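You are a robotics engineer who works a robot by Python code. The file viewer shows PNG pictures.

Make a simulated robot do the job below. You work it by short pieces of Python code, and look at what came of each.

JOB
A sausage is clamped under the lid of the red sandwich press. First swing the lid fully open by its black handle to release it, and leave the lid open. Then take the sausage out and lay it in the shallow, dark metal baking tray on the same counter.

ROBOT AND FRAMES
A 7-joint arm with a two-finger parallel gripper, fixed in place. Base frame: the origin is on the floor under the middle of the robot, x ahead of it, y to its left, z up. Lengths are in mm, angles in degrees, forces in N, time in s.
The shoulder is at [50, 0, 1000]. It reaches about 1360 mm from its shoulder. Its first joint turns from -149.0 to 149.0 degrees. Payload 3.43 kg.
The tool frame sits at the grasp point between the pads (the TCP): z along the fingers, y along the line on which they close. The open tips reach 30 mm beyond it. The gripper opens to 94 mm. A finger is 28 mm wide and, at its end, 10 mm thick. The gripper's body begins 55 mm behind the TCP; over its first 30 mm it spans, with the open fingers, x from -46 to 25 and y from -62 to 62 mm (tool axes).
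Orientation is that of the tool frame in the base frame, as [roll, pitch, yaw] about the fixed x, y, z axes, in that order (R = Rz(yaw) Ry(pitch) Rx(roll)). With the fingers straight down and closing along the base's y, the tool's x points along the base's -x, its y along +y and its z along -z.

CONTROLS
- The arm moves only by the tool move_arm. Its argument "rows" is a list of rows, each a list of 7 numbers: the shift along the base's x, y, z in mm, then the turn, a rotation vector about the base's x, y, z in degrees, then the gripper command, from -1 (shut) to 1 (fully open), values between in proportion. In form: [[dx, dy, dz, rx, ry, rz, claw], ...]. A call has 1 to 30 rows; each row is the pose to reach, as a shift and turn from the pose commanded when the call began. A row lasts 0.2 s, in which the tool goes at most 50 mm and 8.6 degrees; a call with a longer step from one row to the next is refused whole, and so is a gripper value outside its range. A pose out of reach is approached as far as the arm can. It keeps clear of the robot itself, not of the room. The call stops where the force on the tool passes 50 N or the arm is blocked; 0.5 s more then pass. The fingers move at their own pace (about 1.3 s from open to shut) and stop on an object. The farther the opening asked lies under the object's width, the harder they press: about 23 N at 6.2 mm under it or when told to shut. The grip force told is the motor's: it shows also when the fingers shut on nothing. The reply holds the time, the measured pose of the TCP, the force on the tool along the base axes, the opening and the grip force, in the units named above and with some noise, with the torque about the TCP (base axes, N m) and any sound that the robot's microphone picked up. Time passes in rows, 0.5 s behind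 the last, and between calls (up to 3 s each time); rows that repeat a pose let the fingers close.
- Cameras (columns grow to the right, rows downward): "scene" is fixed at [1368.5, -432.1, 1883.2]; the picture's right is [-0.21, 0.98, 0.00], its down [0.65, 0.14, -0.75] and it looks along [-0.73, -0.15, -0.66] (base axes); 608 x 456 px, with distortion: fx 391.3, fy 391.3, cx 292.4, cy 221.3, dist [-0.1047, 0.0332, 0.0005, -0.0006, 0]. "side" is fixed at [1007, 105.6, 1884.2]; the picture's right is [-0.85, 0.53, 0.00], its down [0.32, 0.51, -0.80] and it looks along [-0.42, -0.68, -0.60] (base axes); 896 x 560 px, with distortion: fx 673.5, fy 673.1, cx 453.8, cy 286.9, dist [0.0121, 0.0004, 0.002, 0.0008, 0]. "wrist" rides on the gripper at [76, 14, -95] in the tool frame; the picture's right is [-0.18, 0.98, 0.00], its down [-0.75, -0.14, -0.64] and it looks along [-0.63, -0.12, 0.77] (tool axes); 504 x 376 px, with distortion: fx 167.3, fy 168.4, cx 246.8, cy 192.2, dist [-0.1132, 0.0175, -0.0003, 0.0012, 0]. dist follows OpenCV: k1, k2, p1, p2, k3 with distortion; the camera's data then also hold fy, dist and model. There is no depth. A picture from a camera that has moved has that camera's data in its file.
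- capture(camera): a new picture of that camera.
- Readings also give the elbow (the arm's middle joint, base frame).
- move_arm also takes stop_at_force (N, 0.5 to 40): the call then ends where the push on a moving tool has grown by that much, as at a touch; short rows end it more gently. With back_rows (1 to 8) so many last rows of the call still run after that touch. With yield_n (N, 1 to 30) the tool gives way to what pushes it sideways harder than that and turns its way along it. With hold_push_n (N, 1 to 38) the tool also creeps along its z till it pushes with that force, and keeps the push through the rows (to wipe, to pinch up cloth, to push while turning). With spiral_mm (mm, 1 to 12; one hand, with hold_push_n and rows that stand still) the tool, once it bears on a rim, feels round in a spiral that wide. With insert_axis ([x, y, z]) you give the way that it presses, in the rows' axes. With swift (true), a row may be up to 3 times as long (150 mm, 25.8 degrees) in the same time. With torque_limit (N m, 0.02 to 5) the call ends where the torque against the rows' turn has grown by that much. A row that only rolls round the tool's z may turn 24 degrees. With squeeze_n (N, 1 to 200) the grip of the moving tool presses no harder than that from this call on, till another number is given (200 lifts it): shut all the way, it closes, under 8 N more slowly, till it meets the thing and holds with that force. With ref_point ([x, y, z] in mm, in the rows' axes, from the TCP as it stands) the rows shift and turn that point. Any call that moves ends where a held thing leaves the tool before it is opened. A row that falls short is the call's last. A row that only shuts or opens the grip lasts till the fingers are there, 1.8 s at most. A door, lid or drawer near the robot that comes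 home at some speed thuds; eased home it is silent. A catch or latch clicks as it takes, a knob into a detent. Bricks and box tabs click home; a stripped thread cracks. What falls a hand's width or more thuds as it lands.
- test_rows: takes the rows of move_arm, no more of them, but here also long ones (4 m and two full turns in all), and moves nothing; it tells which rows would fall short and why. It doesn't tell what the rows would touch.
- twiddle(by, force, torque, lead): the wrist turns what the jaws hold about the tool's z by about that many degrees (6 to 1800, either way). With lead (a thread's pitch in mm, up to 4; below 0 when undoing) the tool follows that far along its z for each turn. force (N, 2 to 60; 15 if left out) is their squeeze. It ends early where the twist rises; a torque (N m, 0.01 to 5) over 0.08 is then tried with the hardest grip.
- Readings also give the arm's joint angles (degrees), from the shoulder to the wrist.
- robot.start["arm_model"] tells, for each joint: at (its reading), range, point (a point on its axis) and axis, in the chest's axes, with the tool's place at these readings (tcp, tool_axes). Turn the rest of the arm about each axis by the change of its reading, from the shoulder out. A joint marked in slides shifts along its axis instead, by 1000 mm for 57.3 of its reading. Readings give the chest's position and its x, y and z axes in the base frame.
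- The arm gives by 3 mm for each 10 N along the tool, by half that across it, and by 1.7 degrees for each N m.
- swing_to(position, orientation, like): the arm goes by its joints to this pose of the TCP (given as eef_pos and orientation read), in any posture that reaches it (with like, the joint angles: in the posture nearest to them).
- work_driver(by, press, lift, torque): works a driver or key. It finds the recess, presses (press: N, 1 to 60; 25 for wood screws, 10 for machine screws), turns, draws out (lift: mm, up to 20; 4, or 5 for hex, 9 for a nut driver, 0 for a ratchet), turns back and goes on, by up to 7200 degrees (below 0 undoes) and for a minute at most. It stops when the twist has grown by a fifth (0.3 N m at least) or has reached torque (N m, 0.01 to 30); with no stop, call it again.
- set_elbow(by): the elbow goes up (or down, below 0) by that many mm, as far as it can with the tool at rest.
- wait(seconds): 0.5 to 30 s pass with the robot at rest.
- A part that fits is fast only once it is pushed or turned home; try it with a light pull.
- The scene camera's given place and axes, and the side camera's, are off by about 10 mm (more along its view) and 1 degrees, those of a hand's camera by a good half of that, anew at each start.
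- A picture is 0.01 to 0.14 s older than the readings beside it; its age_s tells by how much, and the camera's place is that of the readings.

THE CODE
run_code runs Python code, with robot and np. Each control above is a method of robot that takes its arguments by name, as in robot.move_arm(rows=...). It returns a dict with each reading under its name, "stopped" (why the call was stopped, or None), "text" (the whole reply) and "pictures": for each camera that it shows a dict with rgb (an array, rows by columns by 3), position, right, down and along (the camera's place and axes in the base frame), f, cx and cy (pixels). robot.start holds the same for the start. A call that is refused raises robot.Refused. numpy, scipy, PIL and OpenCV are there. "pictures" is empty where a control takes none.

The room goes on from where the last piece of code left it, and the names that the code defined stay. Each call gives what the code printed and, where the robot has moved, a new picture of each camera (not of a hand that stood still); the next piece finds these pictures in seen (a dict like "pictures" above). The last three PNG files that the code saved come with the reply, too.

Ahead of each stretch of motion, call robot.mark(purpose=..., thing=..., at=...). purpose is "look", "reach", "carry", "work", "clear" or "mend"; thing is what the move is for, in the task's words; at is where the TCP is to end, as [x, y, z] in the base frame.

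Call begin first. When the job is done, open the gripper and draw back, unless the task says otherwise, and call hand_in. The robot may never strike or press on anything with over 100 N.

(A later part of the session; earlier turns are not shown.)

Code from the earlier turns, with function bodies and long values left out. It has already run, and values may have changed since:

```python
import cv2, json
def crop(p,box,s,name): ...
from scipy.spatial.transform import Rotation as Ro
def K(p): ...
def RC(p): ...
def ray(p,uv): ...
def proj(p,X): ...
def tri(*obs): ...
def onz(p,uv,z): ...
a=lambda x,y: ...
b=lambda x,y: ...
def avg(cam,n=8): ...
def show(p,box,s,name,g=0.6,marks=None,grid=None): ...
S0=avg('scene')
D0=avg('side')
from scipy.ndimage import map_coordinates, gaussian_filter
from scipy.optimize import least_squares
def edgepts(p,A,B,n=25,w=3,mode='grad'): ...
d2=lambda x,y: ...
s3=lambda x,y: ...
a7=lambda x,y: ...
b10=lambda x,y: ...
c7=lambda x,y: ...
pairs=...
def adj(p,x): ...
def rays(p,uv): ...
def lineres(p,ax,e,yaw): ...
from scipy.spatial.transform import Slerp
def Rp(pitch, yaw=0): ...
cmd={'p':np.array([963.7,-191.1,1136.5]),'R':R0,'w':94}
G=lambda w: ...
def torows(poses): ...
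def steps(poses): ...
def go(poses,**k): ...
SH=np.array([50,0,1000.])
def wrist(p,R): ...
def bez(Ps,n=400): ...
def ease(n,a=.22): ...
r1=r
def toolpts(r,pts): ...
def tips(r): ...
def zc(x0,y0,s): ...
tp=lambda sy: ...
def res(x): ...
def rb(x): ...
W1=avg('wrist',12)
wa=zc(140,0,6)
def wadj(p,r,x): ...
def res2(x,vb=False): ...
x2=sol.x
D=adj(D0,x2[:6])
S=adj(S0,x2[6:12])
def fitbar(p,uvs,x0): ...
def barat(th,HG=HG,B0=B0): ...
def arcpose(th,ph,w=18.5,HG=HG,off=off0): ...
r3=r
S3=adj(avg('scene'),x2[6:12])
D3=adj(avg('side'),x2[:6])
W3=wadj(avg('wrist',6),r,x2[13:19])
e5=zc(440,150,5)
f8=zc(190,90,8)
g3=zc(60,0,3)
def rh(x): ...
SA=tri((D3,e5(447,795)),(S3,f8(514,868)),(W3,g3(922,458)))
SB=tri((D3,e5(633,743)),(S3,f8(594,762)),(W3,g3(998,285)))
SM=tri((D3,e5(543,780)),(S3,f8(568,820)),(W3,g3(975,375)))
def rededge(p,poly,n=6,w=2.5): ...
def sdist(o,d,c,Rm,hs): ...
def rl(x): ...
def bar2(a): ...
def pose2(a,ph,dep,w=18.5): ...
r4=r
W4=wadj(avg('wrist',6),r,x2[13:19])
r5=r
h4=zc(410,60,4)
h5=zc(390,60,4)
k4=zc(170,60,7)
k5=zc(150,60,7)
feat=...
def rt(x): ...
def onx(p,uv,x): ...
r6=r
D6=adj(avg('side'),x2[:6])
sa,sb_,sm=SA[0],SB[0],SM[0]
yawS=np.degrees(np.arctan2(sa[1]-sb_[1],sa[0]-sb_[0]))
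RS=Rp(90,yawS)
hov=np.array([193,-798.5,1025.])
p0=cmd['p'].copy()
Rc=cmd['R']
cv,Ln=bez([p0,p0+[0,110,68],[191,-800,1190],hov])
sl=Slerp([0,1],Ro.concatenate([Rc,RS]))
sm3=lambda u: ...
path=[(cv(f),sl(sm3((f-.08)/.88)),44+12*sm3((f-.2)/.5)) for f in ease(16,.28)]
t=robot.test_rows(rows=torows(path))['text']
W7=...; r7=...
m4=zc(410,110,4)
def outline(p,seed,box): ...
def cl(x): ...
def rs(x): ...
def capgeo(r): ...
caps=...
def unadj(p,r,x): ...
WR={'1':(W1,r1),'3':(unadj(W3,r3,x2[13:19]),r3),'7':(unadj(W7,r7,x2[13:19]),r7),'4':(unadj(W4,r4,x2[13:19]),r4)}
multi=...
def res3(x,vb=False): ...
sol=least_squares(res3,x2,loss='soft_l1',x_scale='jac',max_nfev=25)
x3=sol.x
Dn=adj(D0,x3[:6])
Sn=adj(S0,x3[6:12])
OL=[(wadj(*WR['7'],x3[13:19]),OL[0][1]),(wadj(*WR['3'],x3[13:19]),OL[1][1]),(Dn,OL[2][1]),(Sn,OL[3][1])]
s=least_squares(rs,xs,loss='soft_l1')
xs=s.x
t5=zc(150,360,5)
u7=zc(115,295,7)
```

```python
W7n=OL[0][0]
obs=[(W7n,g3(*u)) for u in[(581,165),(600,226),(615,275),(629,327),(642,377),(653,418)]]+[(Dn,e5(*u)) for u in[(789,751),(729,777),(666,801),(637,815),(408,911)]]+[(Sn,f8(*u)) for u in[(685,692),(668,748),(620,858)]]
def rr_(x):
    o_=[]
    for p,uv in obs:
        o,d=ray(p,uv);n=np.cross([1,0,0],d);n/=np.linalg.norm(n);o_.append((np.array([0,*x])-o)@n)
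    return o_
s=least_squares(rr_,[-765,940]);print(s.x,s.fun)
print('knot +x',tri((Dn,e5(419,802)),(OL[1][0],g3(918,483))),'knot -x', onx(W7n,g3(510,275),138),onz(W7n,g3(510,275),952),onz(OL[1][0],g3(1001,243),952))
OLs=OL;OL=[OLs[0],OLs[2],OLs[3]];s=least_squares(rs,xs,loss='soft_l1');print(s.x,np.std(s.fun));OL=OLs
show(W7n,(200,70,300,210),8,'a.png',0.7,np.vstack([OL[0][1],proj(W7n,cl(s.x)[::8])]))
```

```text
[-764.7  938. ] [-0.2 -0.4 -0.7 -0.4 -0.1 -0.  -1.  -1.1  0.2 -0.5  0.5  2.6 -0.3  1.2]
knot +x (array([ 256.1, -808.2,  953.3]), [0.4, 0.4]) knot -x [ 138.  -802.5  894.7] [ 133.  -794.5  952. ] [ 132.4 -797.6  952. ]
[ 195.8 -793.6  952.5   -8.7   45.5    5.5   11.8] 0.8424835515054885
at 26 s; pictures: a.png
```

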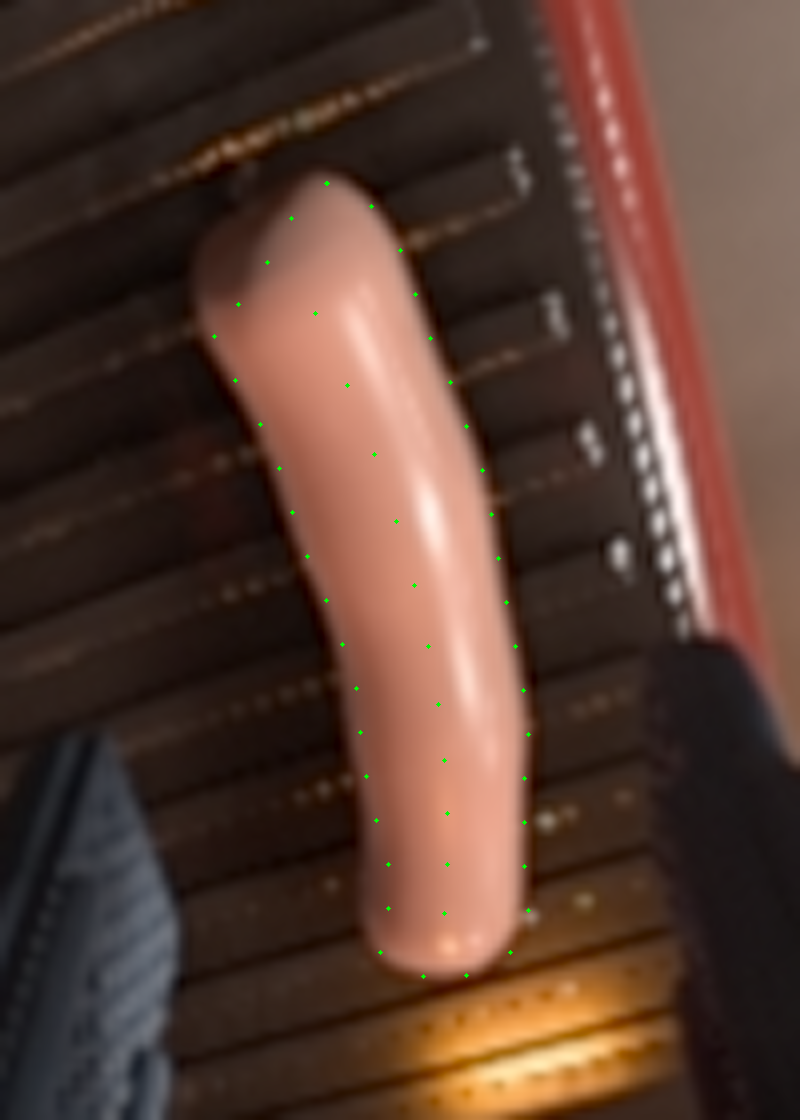

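```python
gs=np.array([194.5,-794.8,972.5]);p0=cmd['p'].copy()
robot.mark(purpose='reach',thing='sausage',at=[float(v) for v in gs])
poses=[(p0+(gs-p0)*f,RS,w) for f,w in zip(ease(5,.45),(54,51,48,46,44))]+[(gs,RS,0)]*3
r=go(poses,squeeze_n=8);r8=r
W8=wadj(avg('wrist',4),r,x3[13:19]);show(W8,(150,60,350,260),5,'a.png',0.6)
show(avg('side',4),(480,220,640,360),6,'b.png',0.55)
```

```text
t: 29.5
eef_pos: [193.9, -796.5, 971.8]
orientation: [-179.8, -0.1, 170.1]
ft_force: [-0.2, -0.3, -0.2]
mean force: [0.01, 0.23, 0.02]
ft_torque: [-0.02, 0.02, -0.01]
opening: 24.8
gripper_force: 6.4
joint angles: [79.7, 102.1, 9.5, 9.2, -0.1, -101.9, -69.9]
elbow: [178.8, -698.1, 1149.9]
joints allow a turn about the tool's z of: [240.0, -100.0]
chest position: [0.6, -0.3, 1000.1]
chest axes: [[1.0, 0.0, 0.0], [0.0, 1.0, 0.0], [0.0, 0.0, 1.0]]
at 30 s; pictures: scene, wrist, side, a.png, b.png
```

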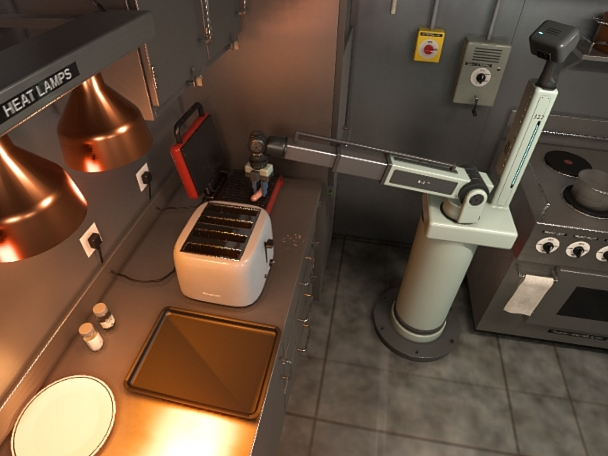

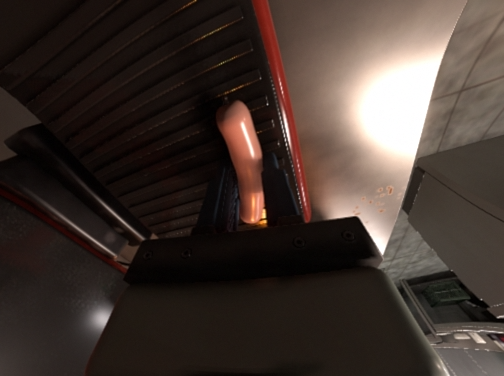

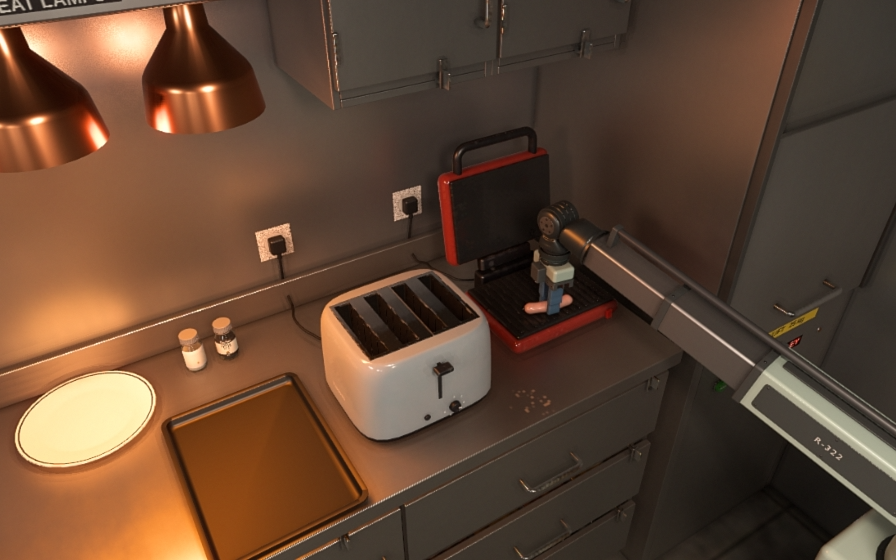

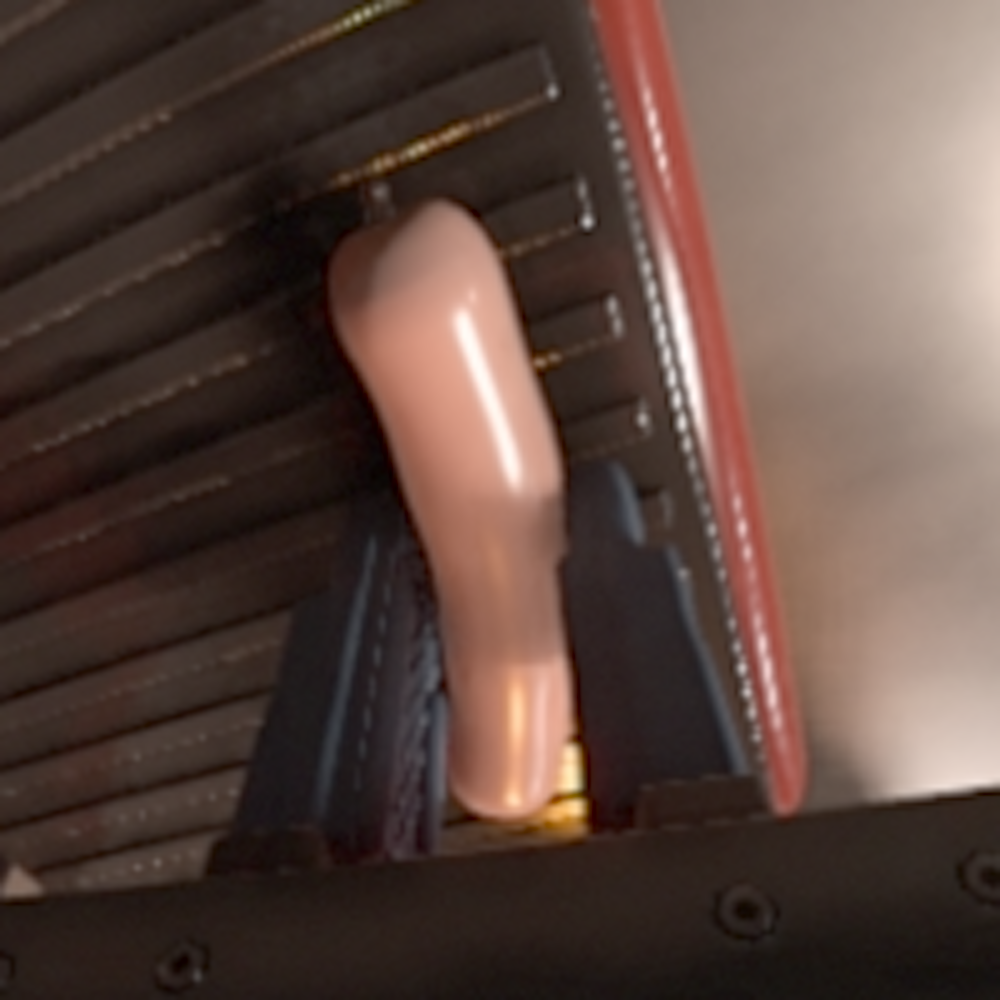

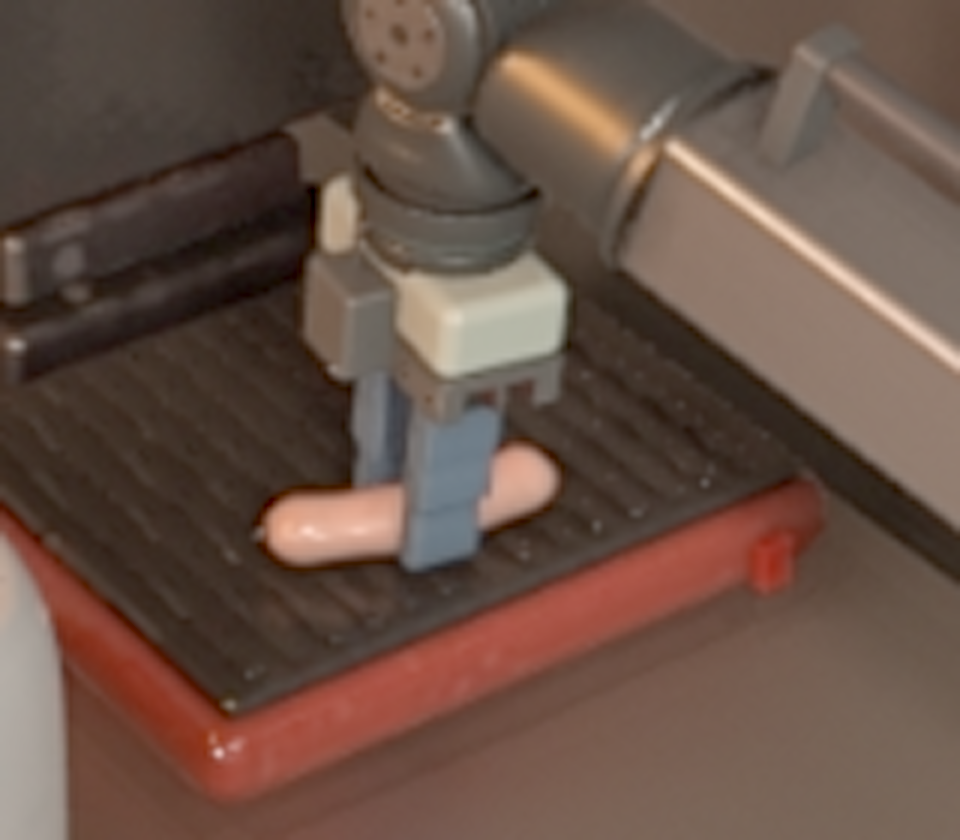

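```python
p0=cmd['p'].copy();tr=np.array([888,-742,930.])
def rounded(c1,c2,c3):
    pts=np.vstack([[c1(f) for f in np.linspace(0,1,100)],[c2(f) for f in np.linspace(0,1,100)[1:]],[c3(f) for f in np.linspace(0,1,100)[1:]]])
    s=np.r_[0,np.cumsum(np.linalg.norm(np.diff(pts,axis=0),axis=1))]
    return (lambda f: np.array([np.interp(f*s[-1],s,pts[:,k]) for k in range(3)])),s[-1]
A_=np.array([370,-765,1148.]);B_=np.array([715,-735,1148.])
cv,Ln=rounded(bez([p0,p0+[0,0,110],A_-[115,10,0],A_])[0],bez([A_,B_])[0],bez([B_,B_+[120,5,0],tr+[0,0,140],tr])[0])
path=[(cv(f),RS,0) for f in ease(29,.25)]
print(Ln,steps(path))
for p,R,w in path[4:-3]: print(p,round(np.linalg.norm(wrist(p,R)-SH)))
t=robot.test_rows(rows=torows(path))['text'];print(t)
if 'every row' in t:
    robot.mark(purpose='carry',thing='sausage, to the baking tray',at=[888.,-742.,915.])
    r=go(path);r9=r
    W9=wadj(avg('wrist',4),r,x3[13:19]);show(W9,(60,0,440,280),3,'a.png',0.7)
```

```text
949.357769932278 (np.float64(39.97576594132713), np.float64(0.0))
[ 214.8 -789.2 1067.5] 849
[ 235.6 -784.4 1097.7] 859
[ 265.6 -778.5 1122.5] 870
[ 301.6 -772.8 1138.6] 880
[ 340.4 -767.9 1146.4] 891
[ 380.2 -764.1 1148. ] 902
[ 420.  -760.7 1148. ] 915
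[ 459.8 -757.2 1148. ] 929
[ 499.7 -753.7 1148. ] 944
[ 539.5 -750.3 1148. ] 961
[ 579.3 -746.8 1148. ] 979
[ 619.1 -743.3 1148. ] 999
[ 659.  -739.9 1148. ] 1019
[ 698.8 -736.4 1148. ] 1041
[ 738.6 -734.2 1146.9] 1065
[ 777.8 -733.8 1139.2] 1088
[ 813.8 -734.6 1122.2] 1108
[ 843.3 -736.4 1095.5] 1122
[ 864.1 -738.4 1062.2] 1130
[ 876.7 -740.  1027.3] 1133
[ 883.5 -741.1  995. ] 1132
[ 886.6 -741.7  967.7] 1131
every row is in reach
t: 35.8
eef_pos: [887.4, -742.0, 930.3]
orientation: [-179.8, -0.1, 170.1]
ft_force: [0.4, 0.2, -1.3]
ft_torque: [0.0, -0.01, 0.0]
opening: 24.8
gripper_force: 6.7
joint angles: [41.5, 96.6, 18.1, 17.8, -0.2, -96.5, -31.7]
elbow: [815.7, -678.3, 1118.6]
joints allow a turn about the tool's z of: [200.0, -140.0]
chest position: [0.6, -0.3, 1000.1]
chest axes: [[1.0, 0.0, 0.0], [0.0, 1.0, 0.0], [0.0, 0.0, 1.0]]
at 36 s; pictures: scene, wrist, side, a.png
```

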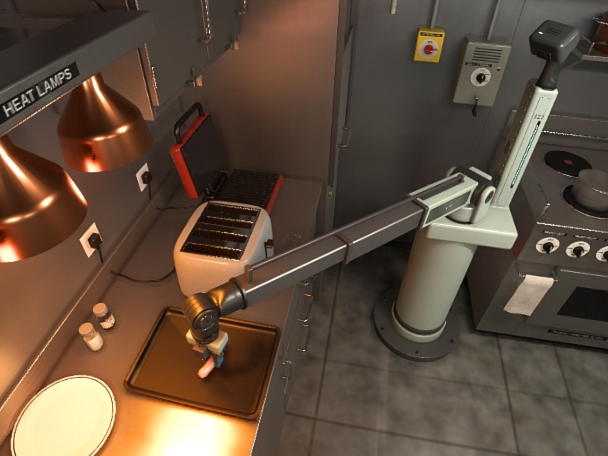

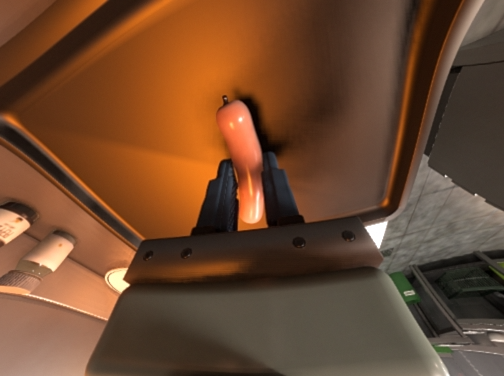

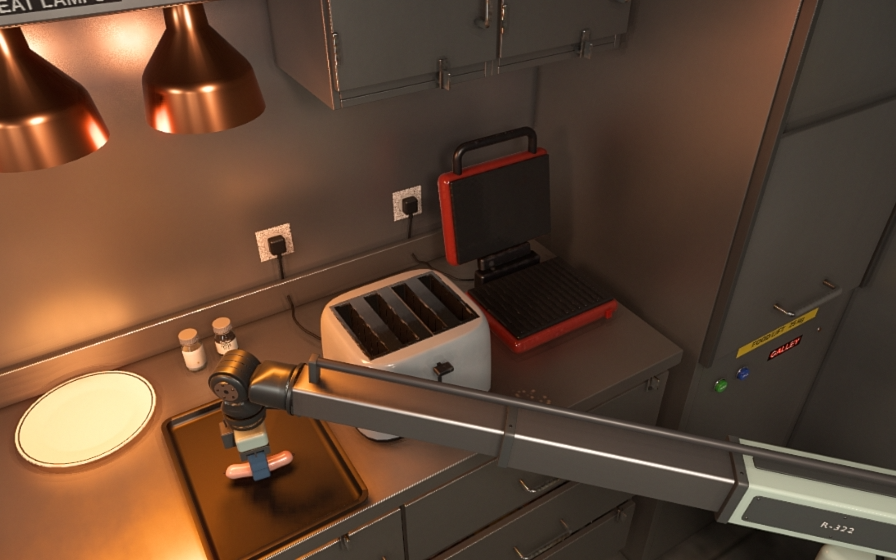

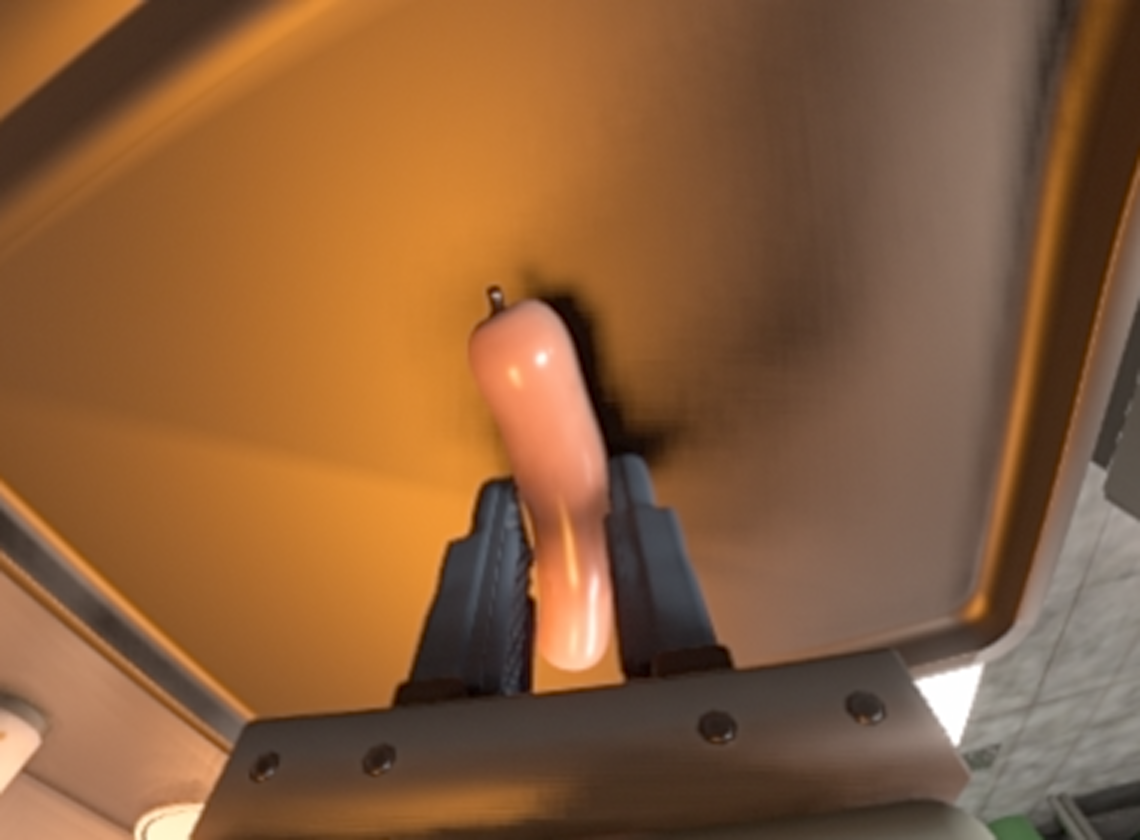

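```python
p0=cmd['p'].copy()
poses=[(p0-[0,0,d],RS,0) for d in (4,8,10.5,12.5,14.5,16.5,18.5,20.5,22.5,24.5)]
r=go(poses,stop_at_force=2);r10=r
```

```text
t: 37.4
eef_pos: [887.5, -744.1, 917.6]
orientation: [-179.8, -0.1, 170.1]
ft_force: [0.8, 0.0, 0.2]
ft_torque: [-0.01, -0.01, -0.03]
opening: 24.8
gripper_force: 6.8
joint angles: [41.5, 96.0, 18.1, 17.8, -0.2, -96.0, -31.7]
elbow: [813.7, -678.2, 1107.2]
joints allow a turn about the tool's z of: [200.0, -140.0]
chest position: [0.6, -0.3, 1000.1]
chest axes: [[1.0, 0.0, 0.0], [0.0, 1.0, 0.0], [0.0, 0.0, 1.0]]
stopped in row 6: the force on the tool changed by as much as was asked; the commanded pose now lies on the row's line, as far along as the tool got
at 37 s; pictures: scene, wrist, side
```

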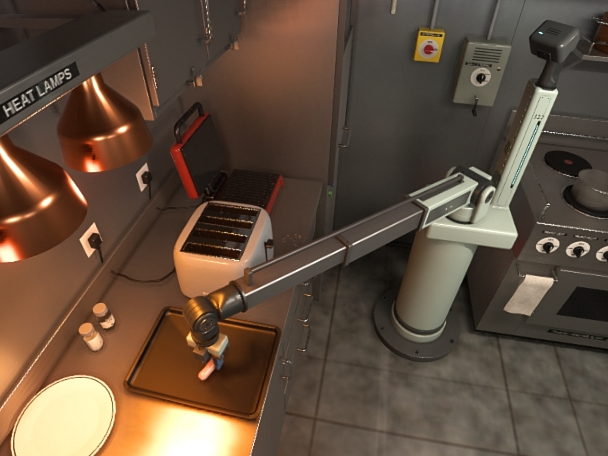

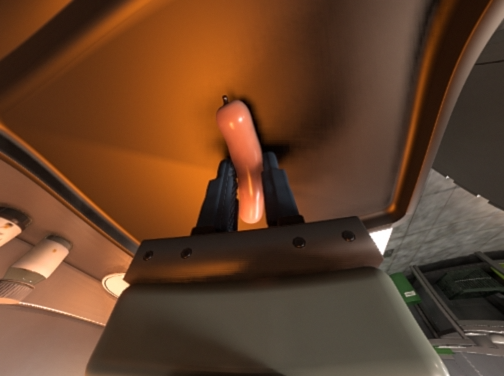

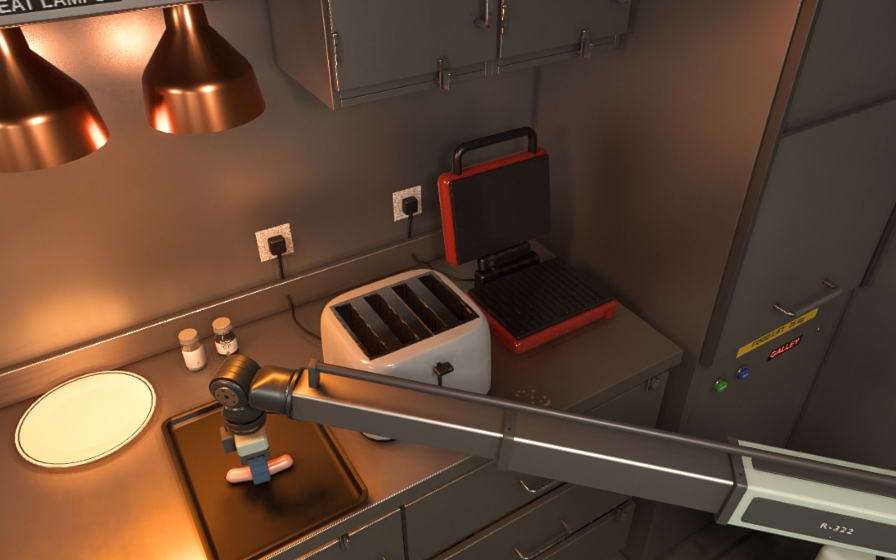

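```python
p0=cmd['p'].copy();Rc=cmd['R'];end=np.array([880,-590,1110.])
robot.mark(purpose='clear',thing='sausage in the baking tray',at=[float(v) for v in end])
r=go([(p0,Rc,52)])
if r['opening']>36:
    cv,Ln=bez([p0,p0+[0,0,110],end-[0,80,25],end])
    path=[(cv(f),Rc,52+42*sm3(f*1.5)) for f in ease(10,.35)];print(steps(path))
    r=go(path)
Df=avg('side');Sf=avg('scene')
show(Df,(130,110,680,560),2,'a.png',0.65,[f[2] for f in feat if 'saus' not in f[0]]+[t5(712,65),t5(62,325),t5(1090,675),pairs['toa'][0],pairs['toc'][0]])
show(Sf,(100,85,340,430),3,'b.png',0.65)
for p,u,v in[(D,h4(165,492),h4(193,813))]:
    A_,B_=onx(p,u,304),onx(p,v,304);print('lid angle',np.degrees(np.arctan2(A_[2]-B_[2],A_[1]-B_[1])))
print('lid outline change',np.abs(rededge(Df,[h4(112,490),h4(143,790)])-rededge(D6,[h4(112,490),h4(143,790)])).max())
```

```text
t: 38.5
eef_pos: [887.3, -742.3, 918.7]
orientation: [-179.8, -0.1, 170.1]
ft_force: [-0.3, -0.5, -0.3]
mean force: [-0.01, 0.11, 0.06]
ft_torque: [-0.04, 0.01, -0.01]
opening: 51.9
gripper_force: 0.1
joint angles: [41.5, 96.0, 18.0, 17.8, -0.2, -96.0, -31.7]
elbow: [814.6, -678.1, 1107.7]
joints allow a turn about the tool's z of: [200.0, -140.0]
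chest position: [0.6, -0.3, 1000.1]
chest axes: [[1.0, 0.0, 0.0], [0.0, 1.0, 0.0], [0.0, 0.0, 1.0]]
(np.float64(35.48884451360688), np.float64(0.0))
t: 40.9
eef_pos: [881.0, -588.1, 1112.9]
orientation: [179.9, -0.1, 170.2]
ft_force: [0.2, 0.1, 0.3]
ft_torque: [-0.02, 0.02, -0.03]
opening: 93.7
gripper_force: 0.0
joint angles: [35.3, 107.1, 16.3, 16.1, 0.0, -107.1, -25.5]
elbow: [804.5, -529.3, 1283.6]
joints allow a turn about the tool's z of: [190.0, -140.0]
chest position: [0.6, -0.3, 1000.1]
chest axes: [[1.0, 0.0, 0.0], [0.0, 1.0, 0.0], [0.0, 0.0, 1.0]]
lid angle 98.33374031152654
lid outline change 0.14920552346819704
at 41 s; pictures: scene, wrist, side, a.png, b.png
```

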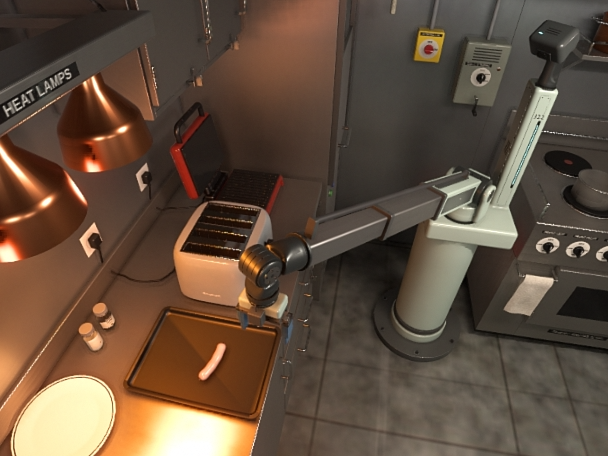

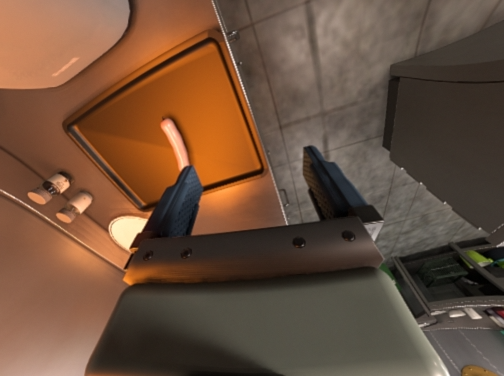

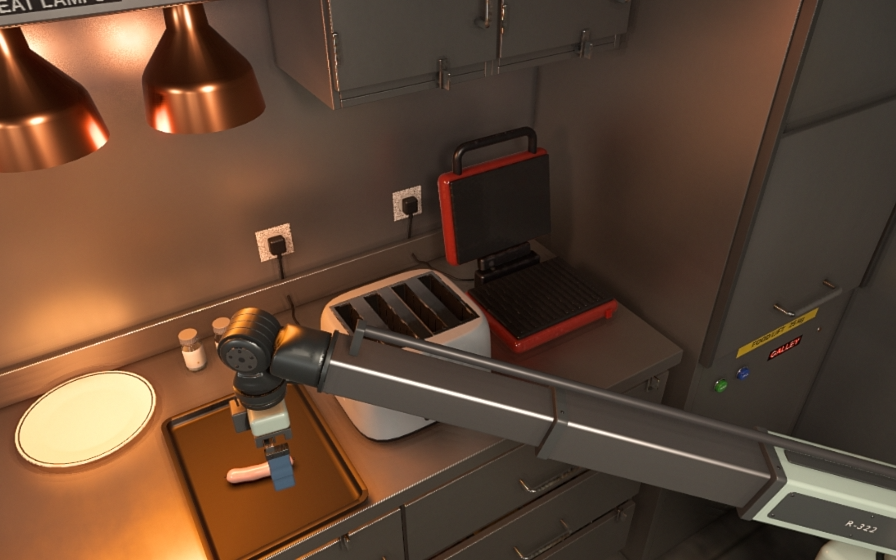

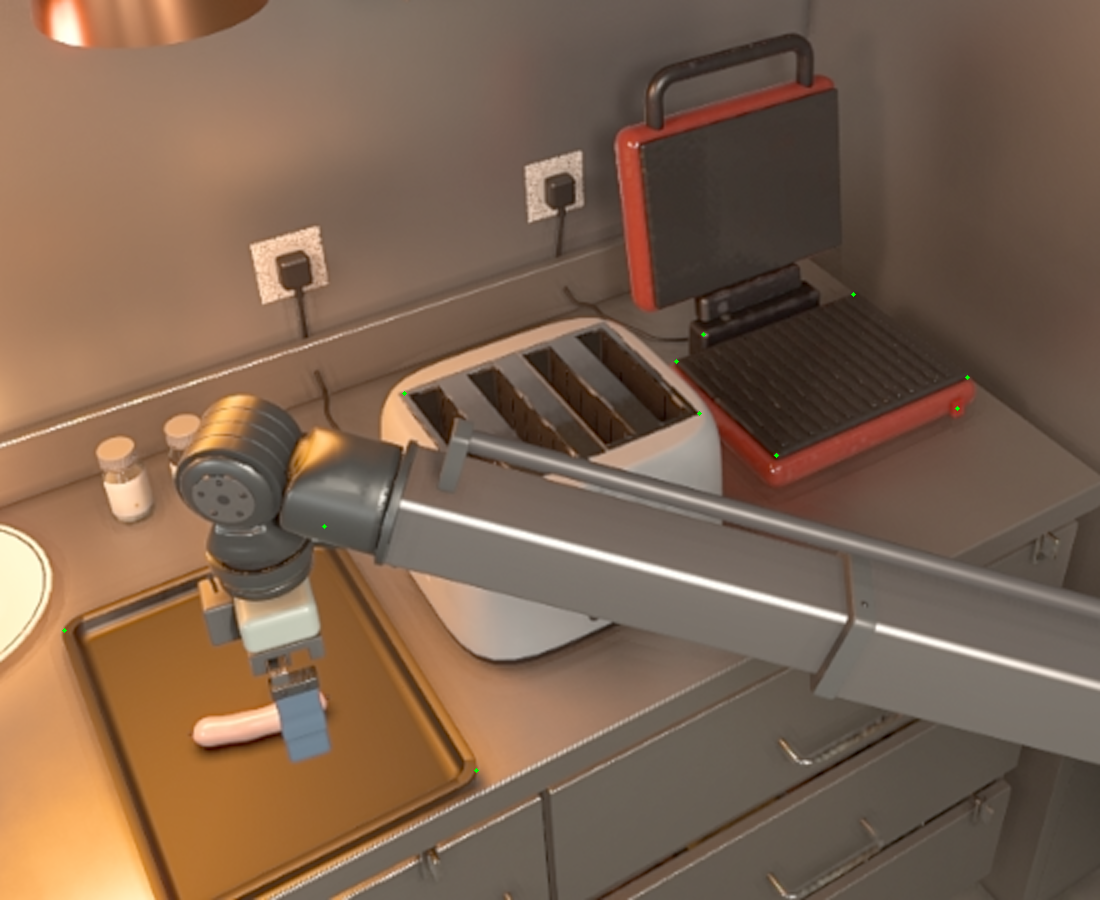

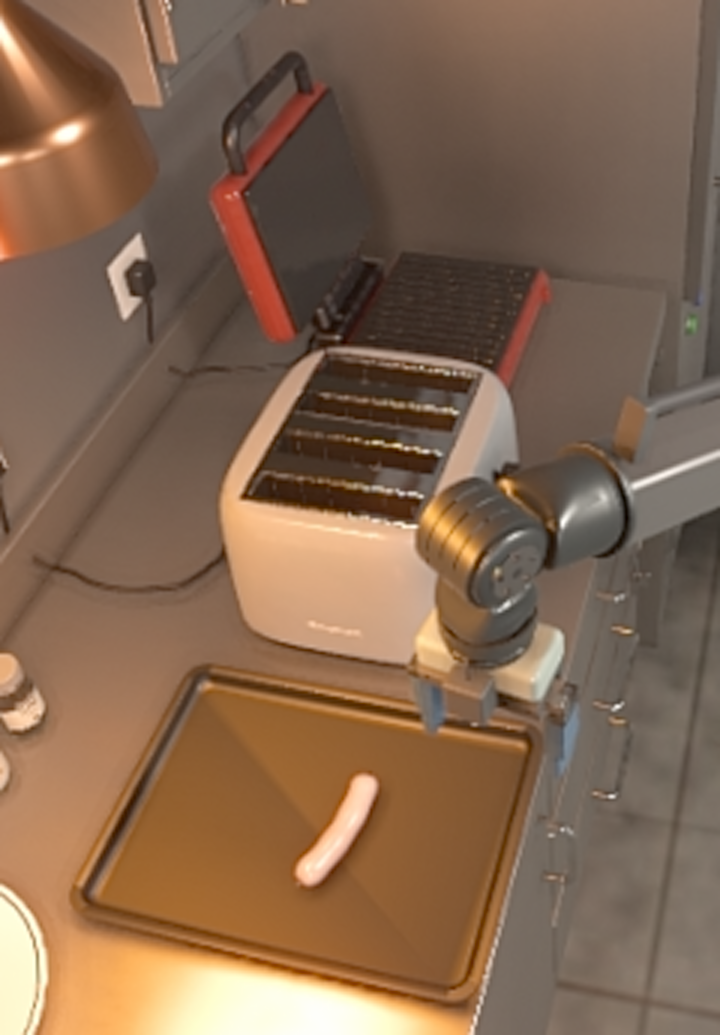

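Request:
hand_in()

```text
Handed in.
```

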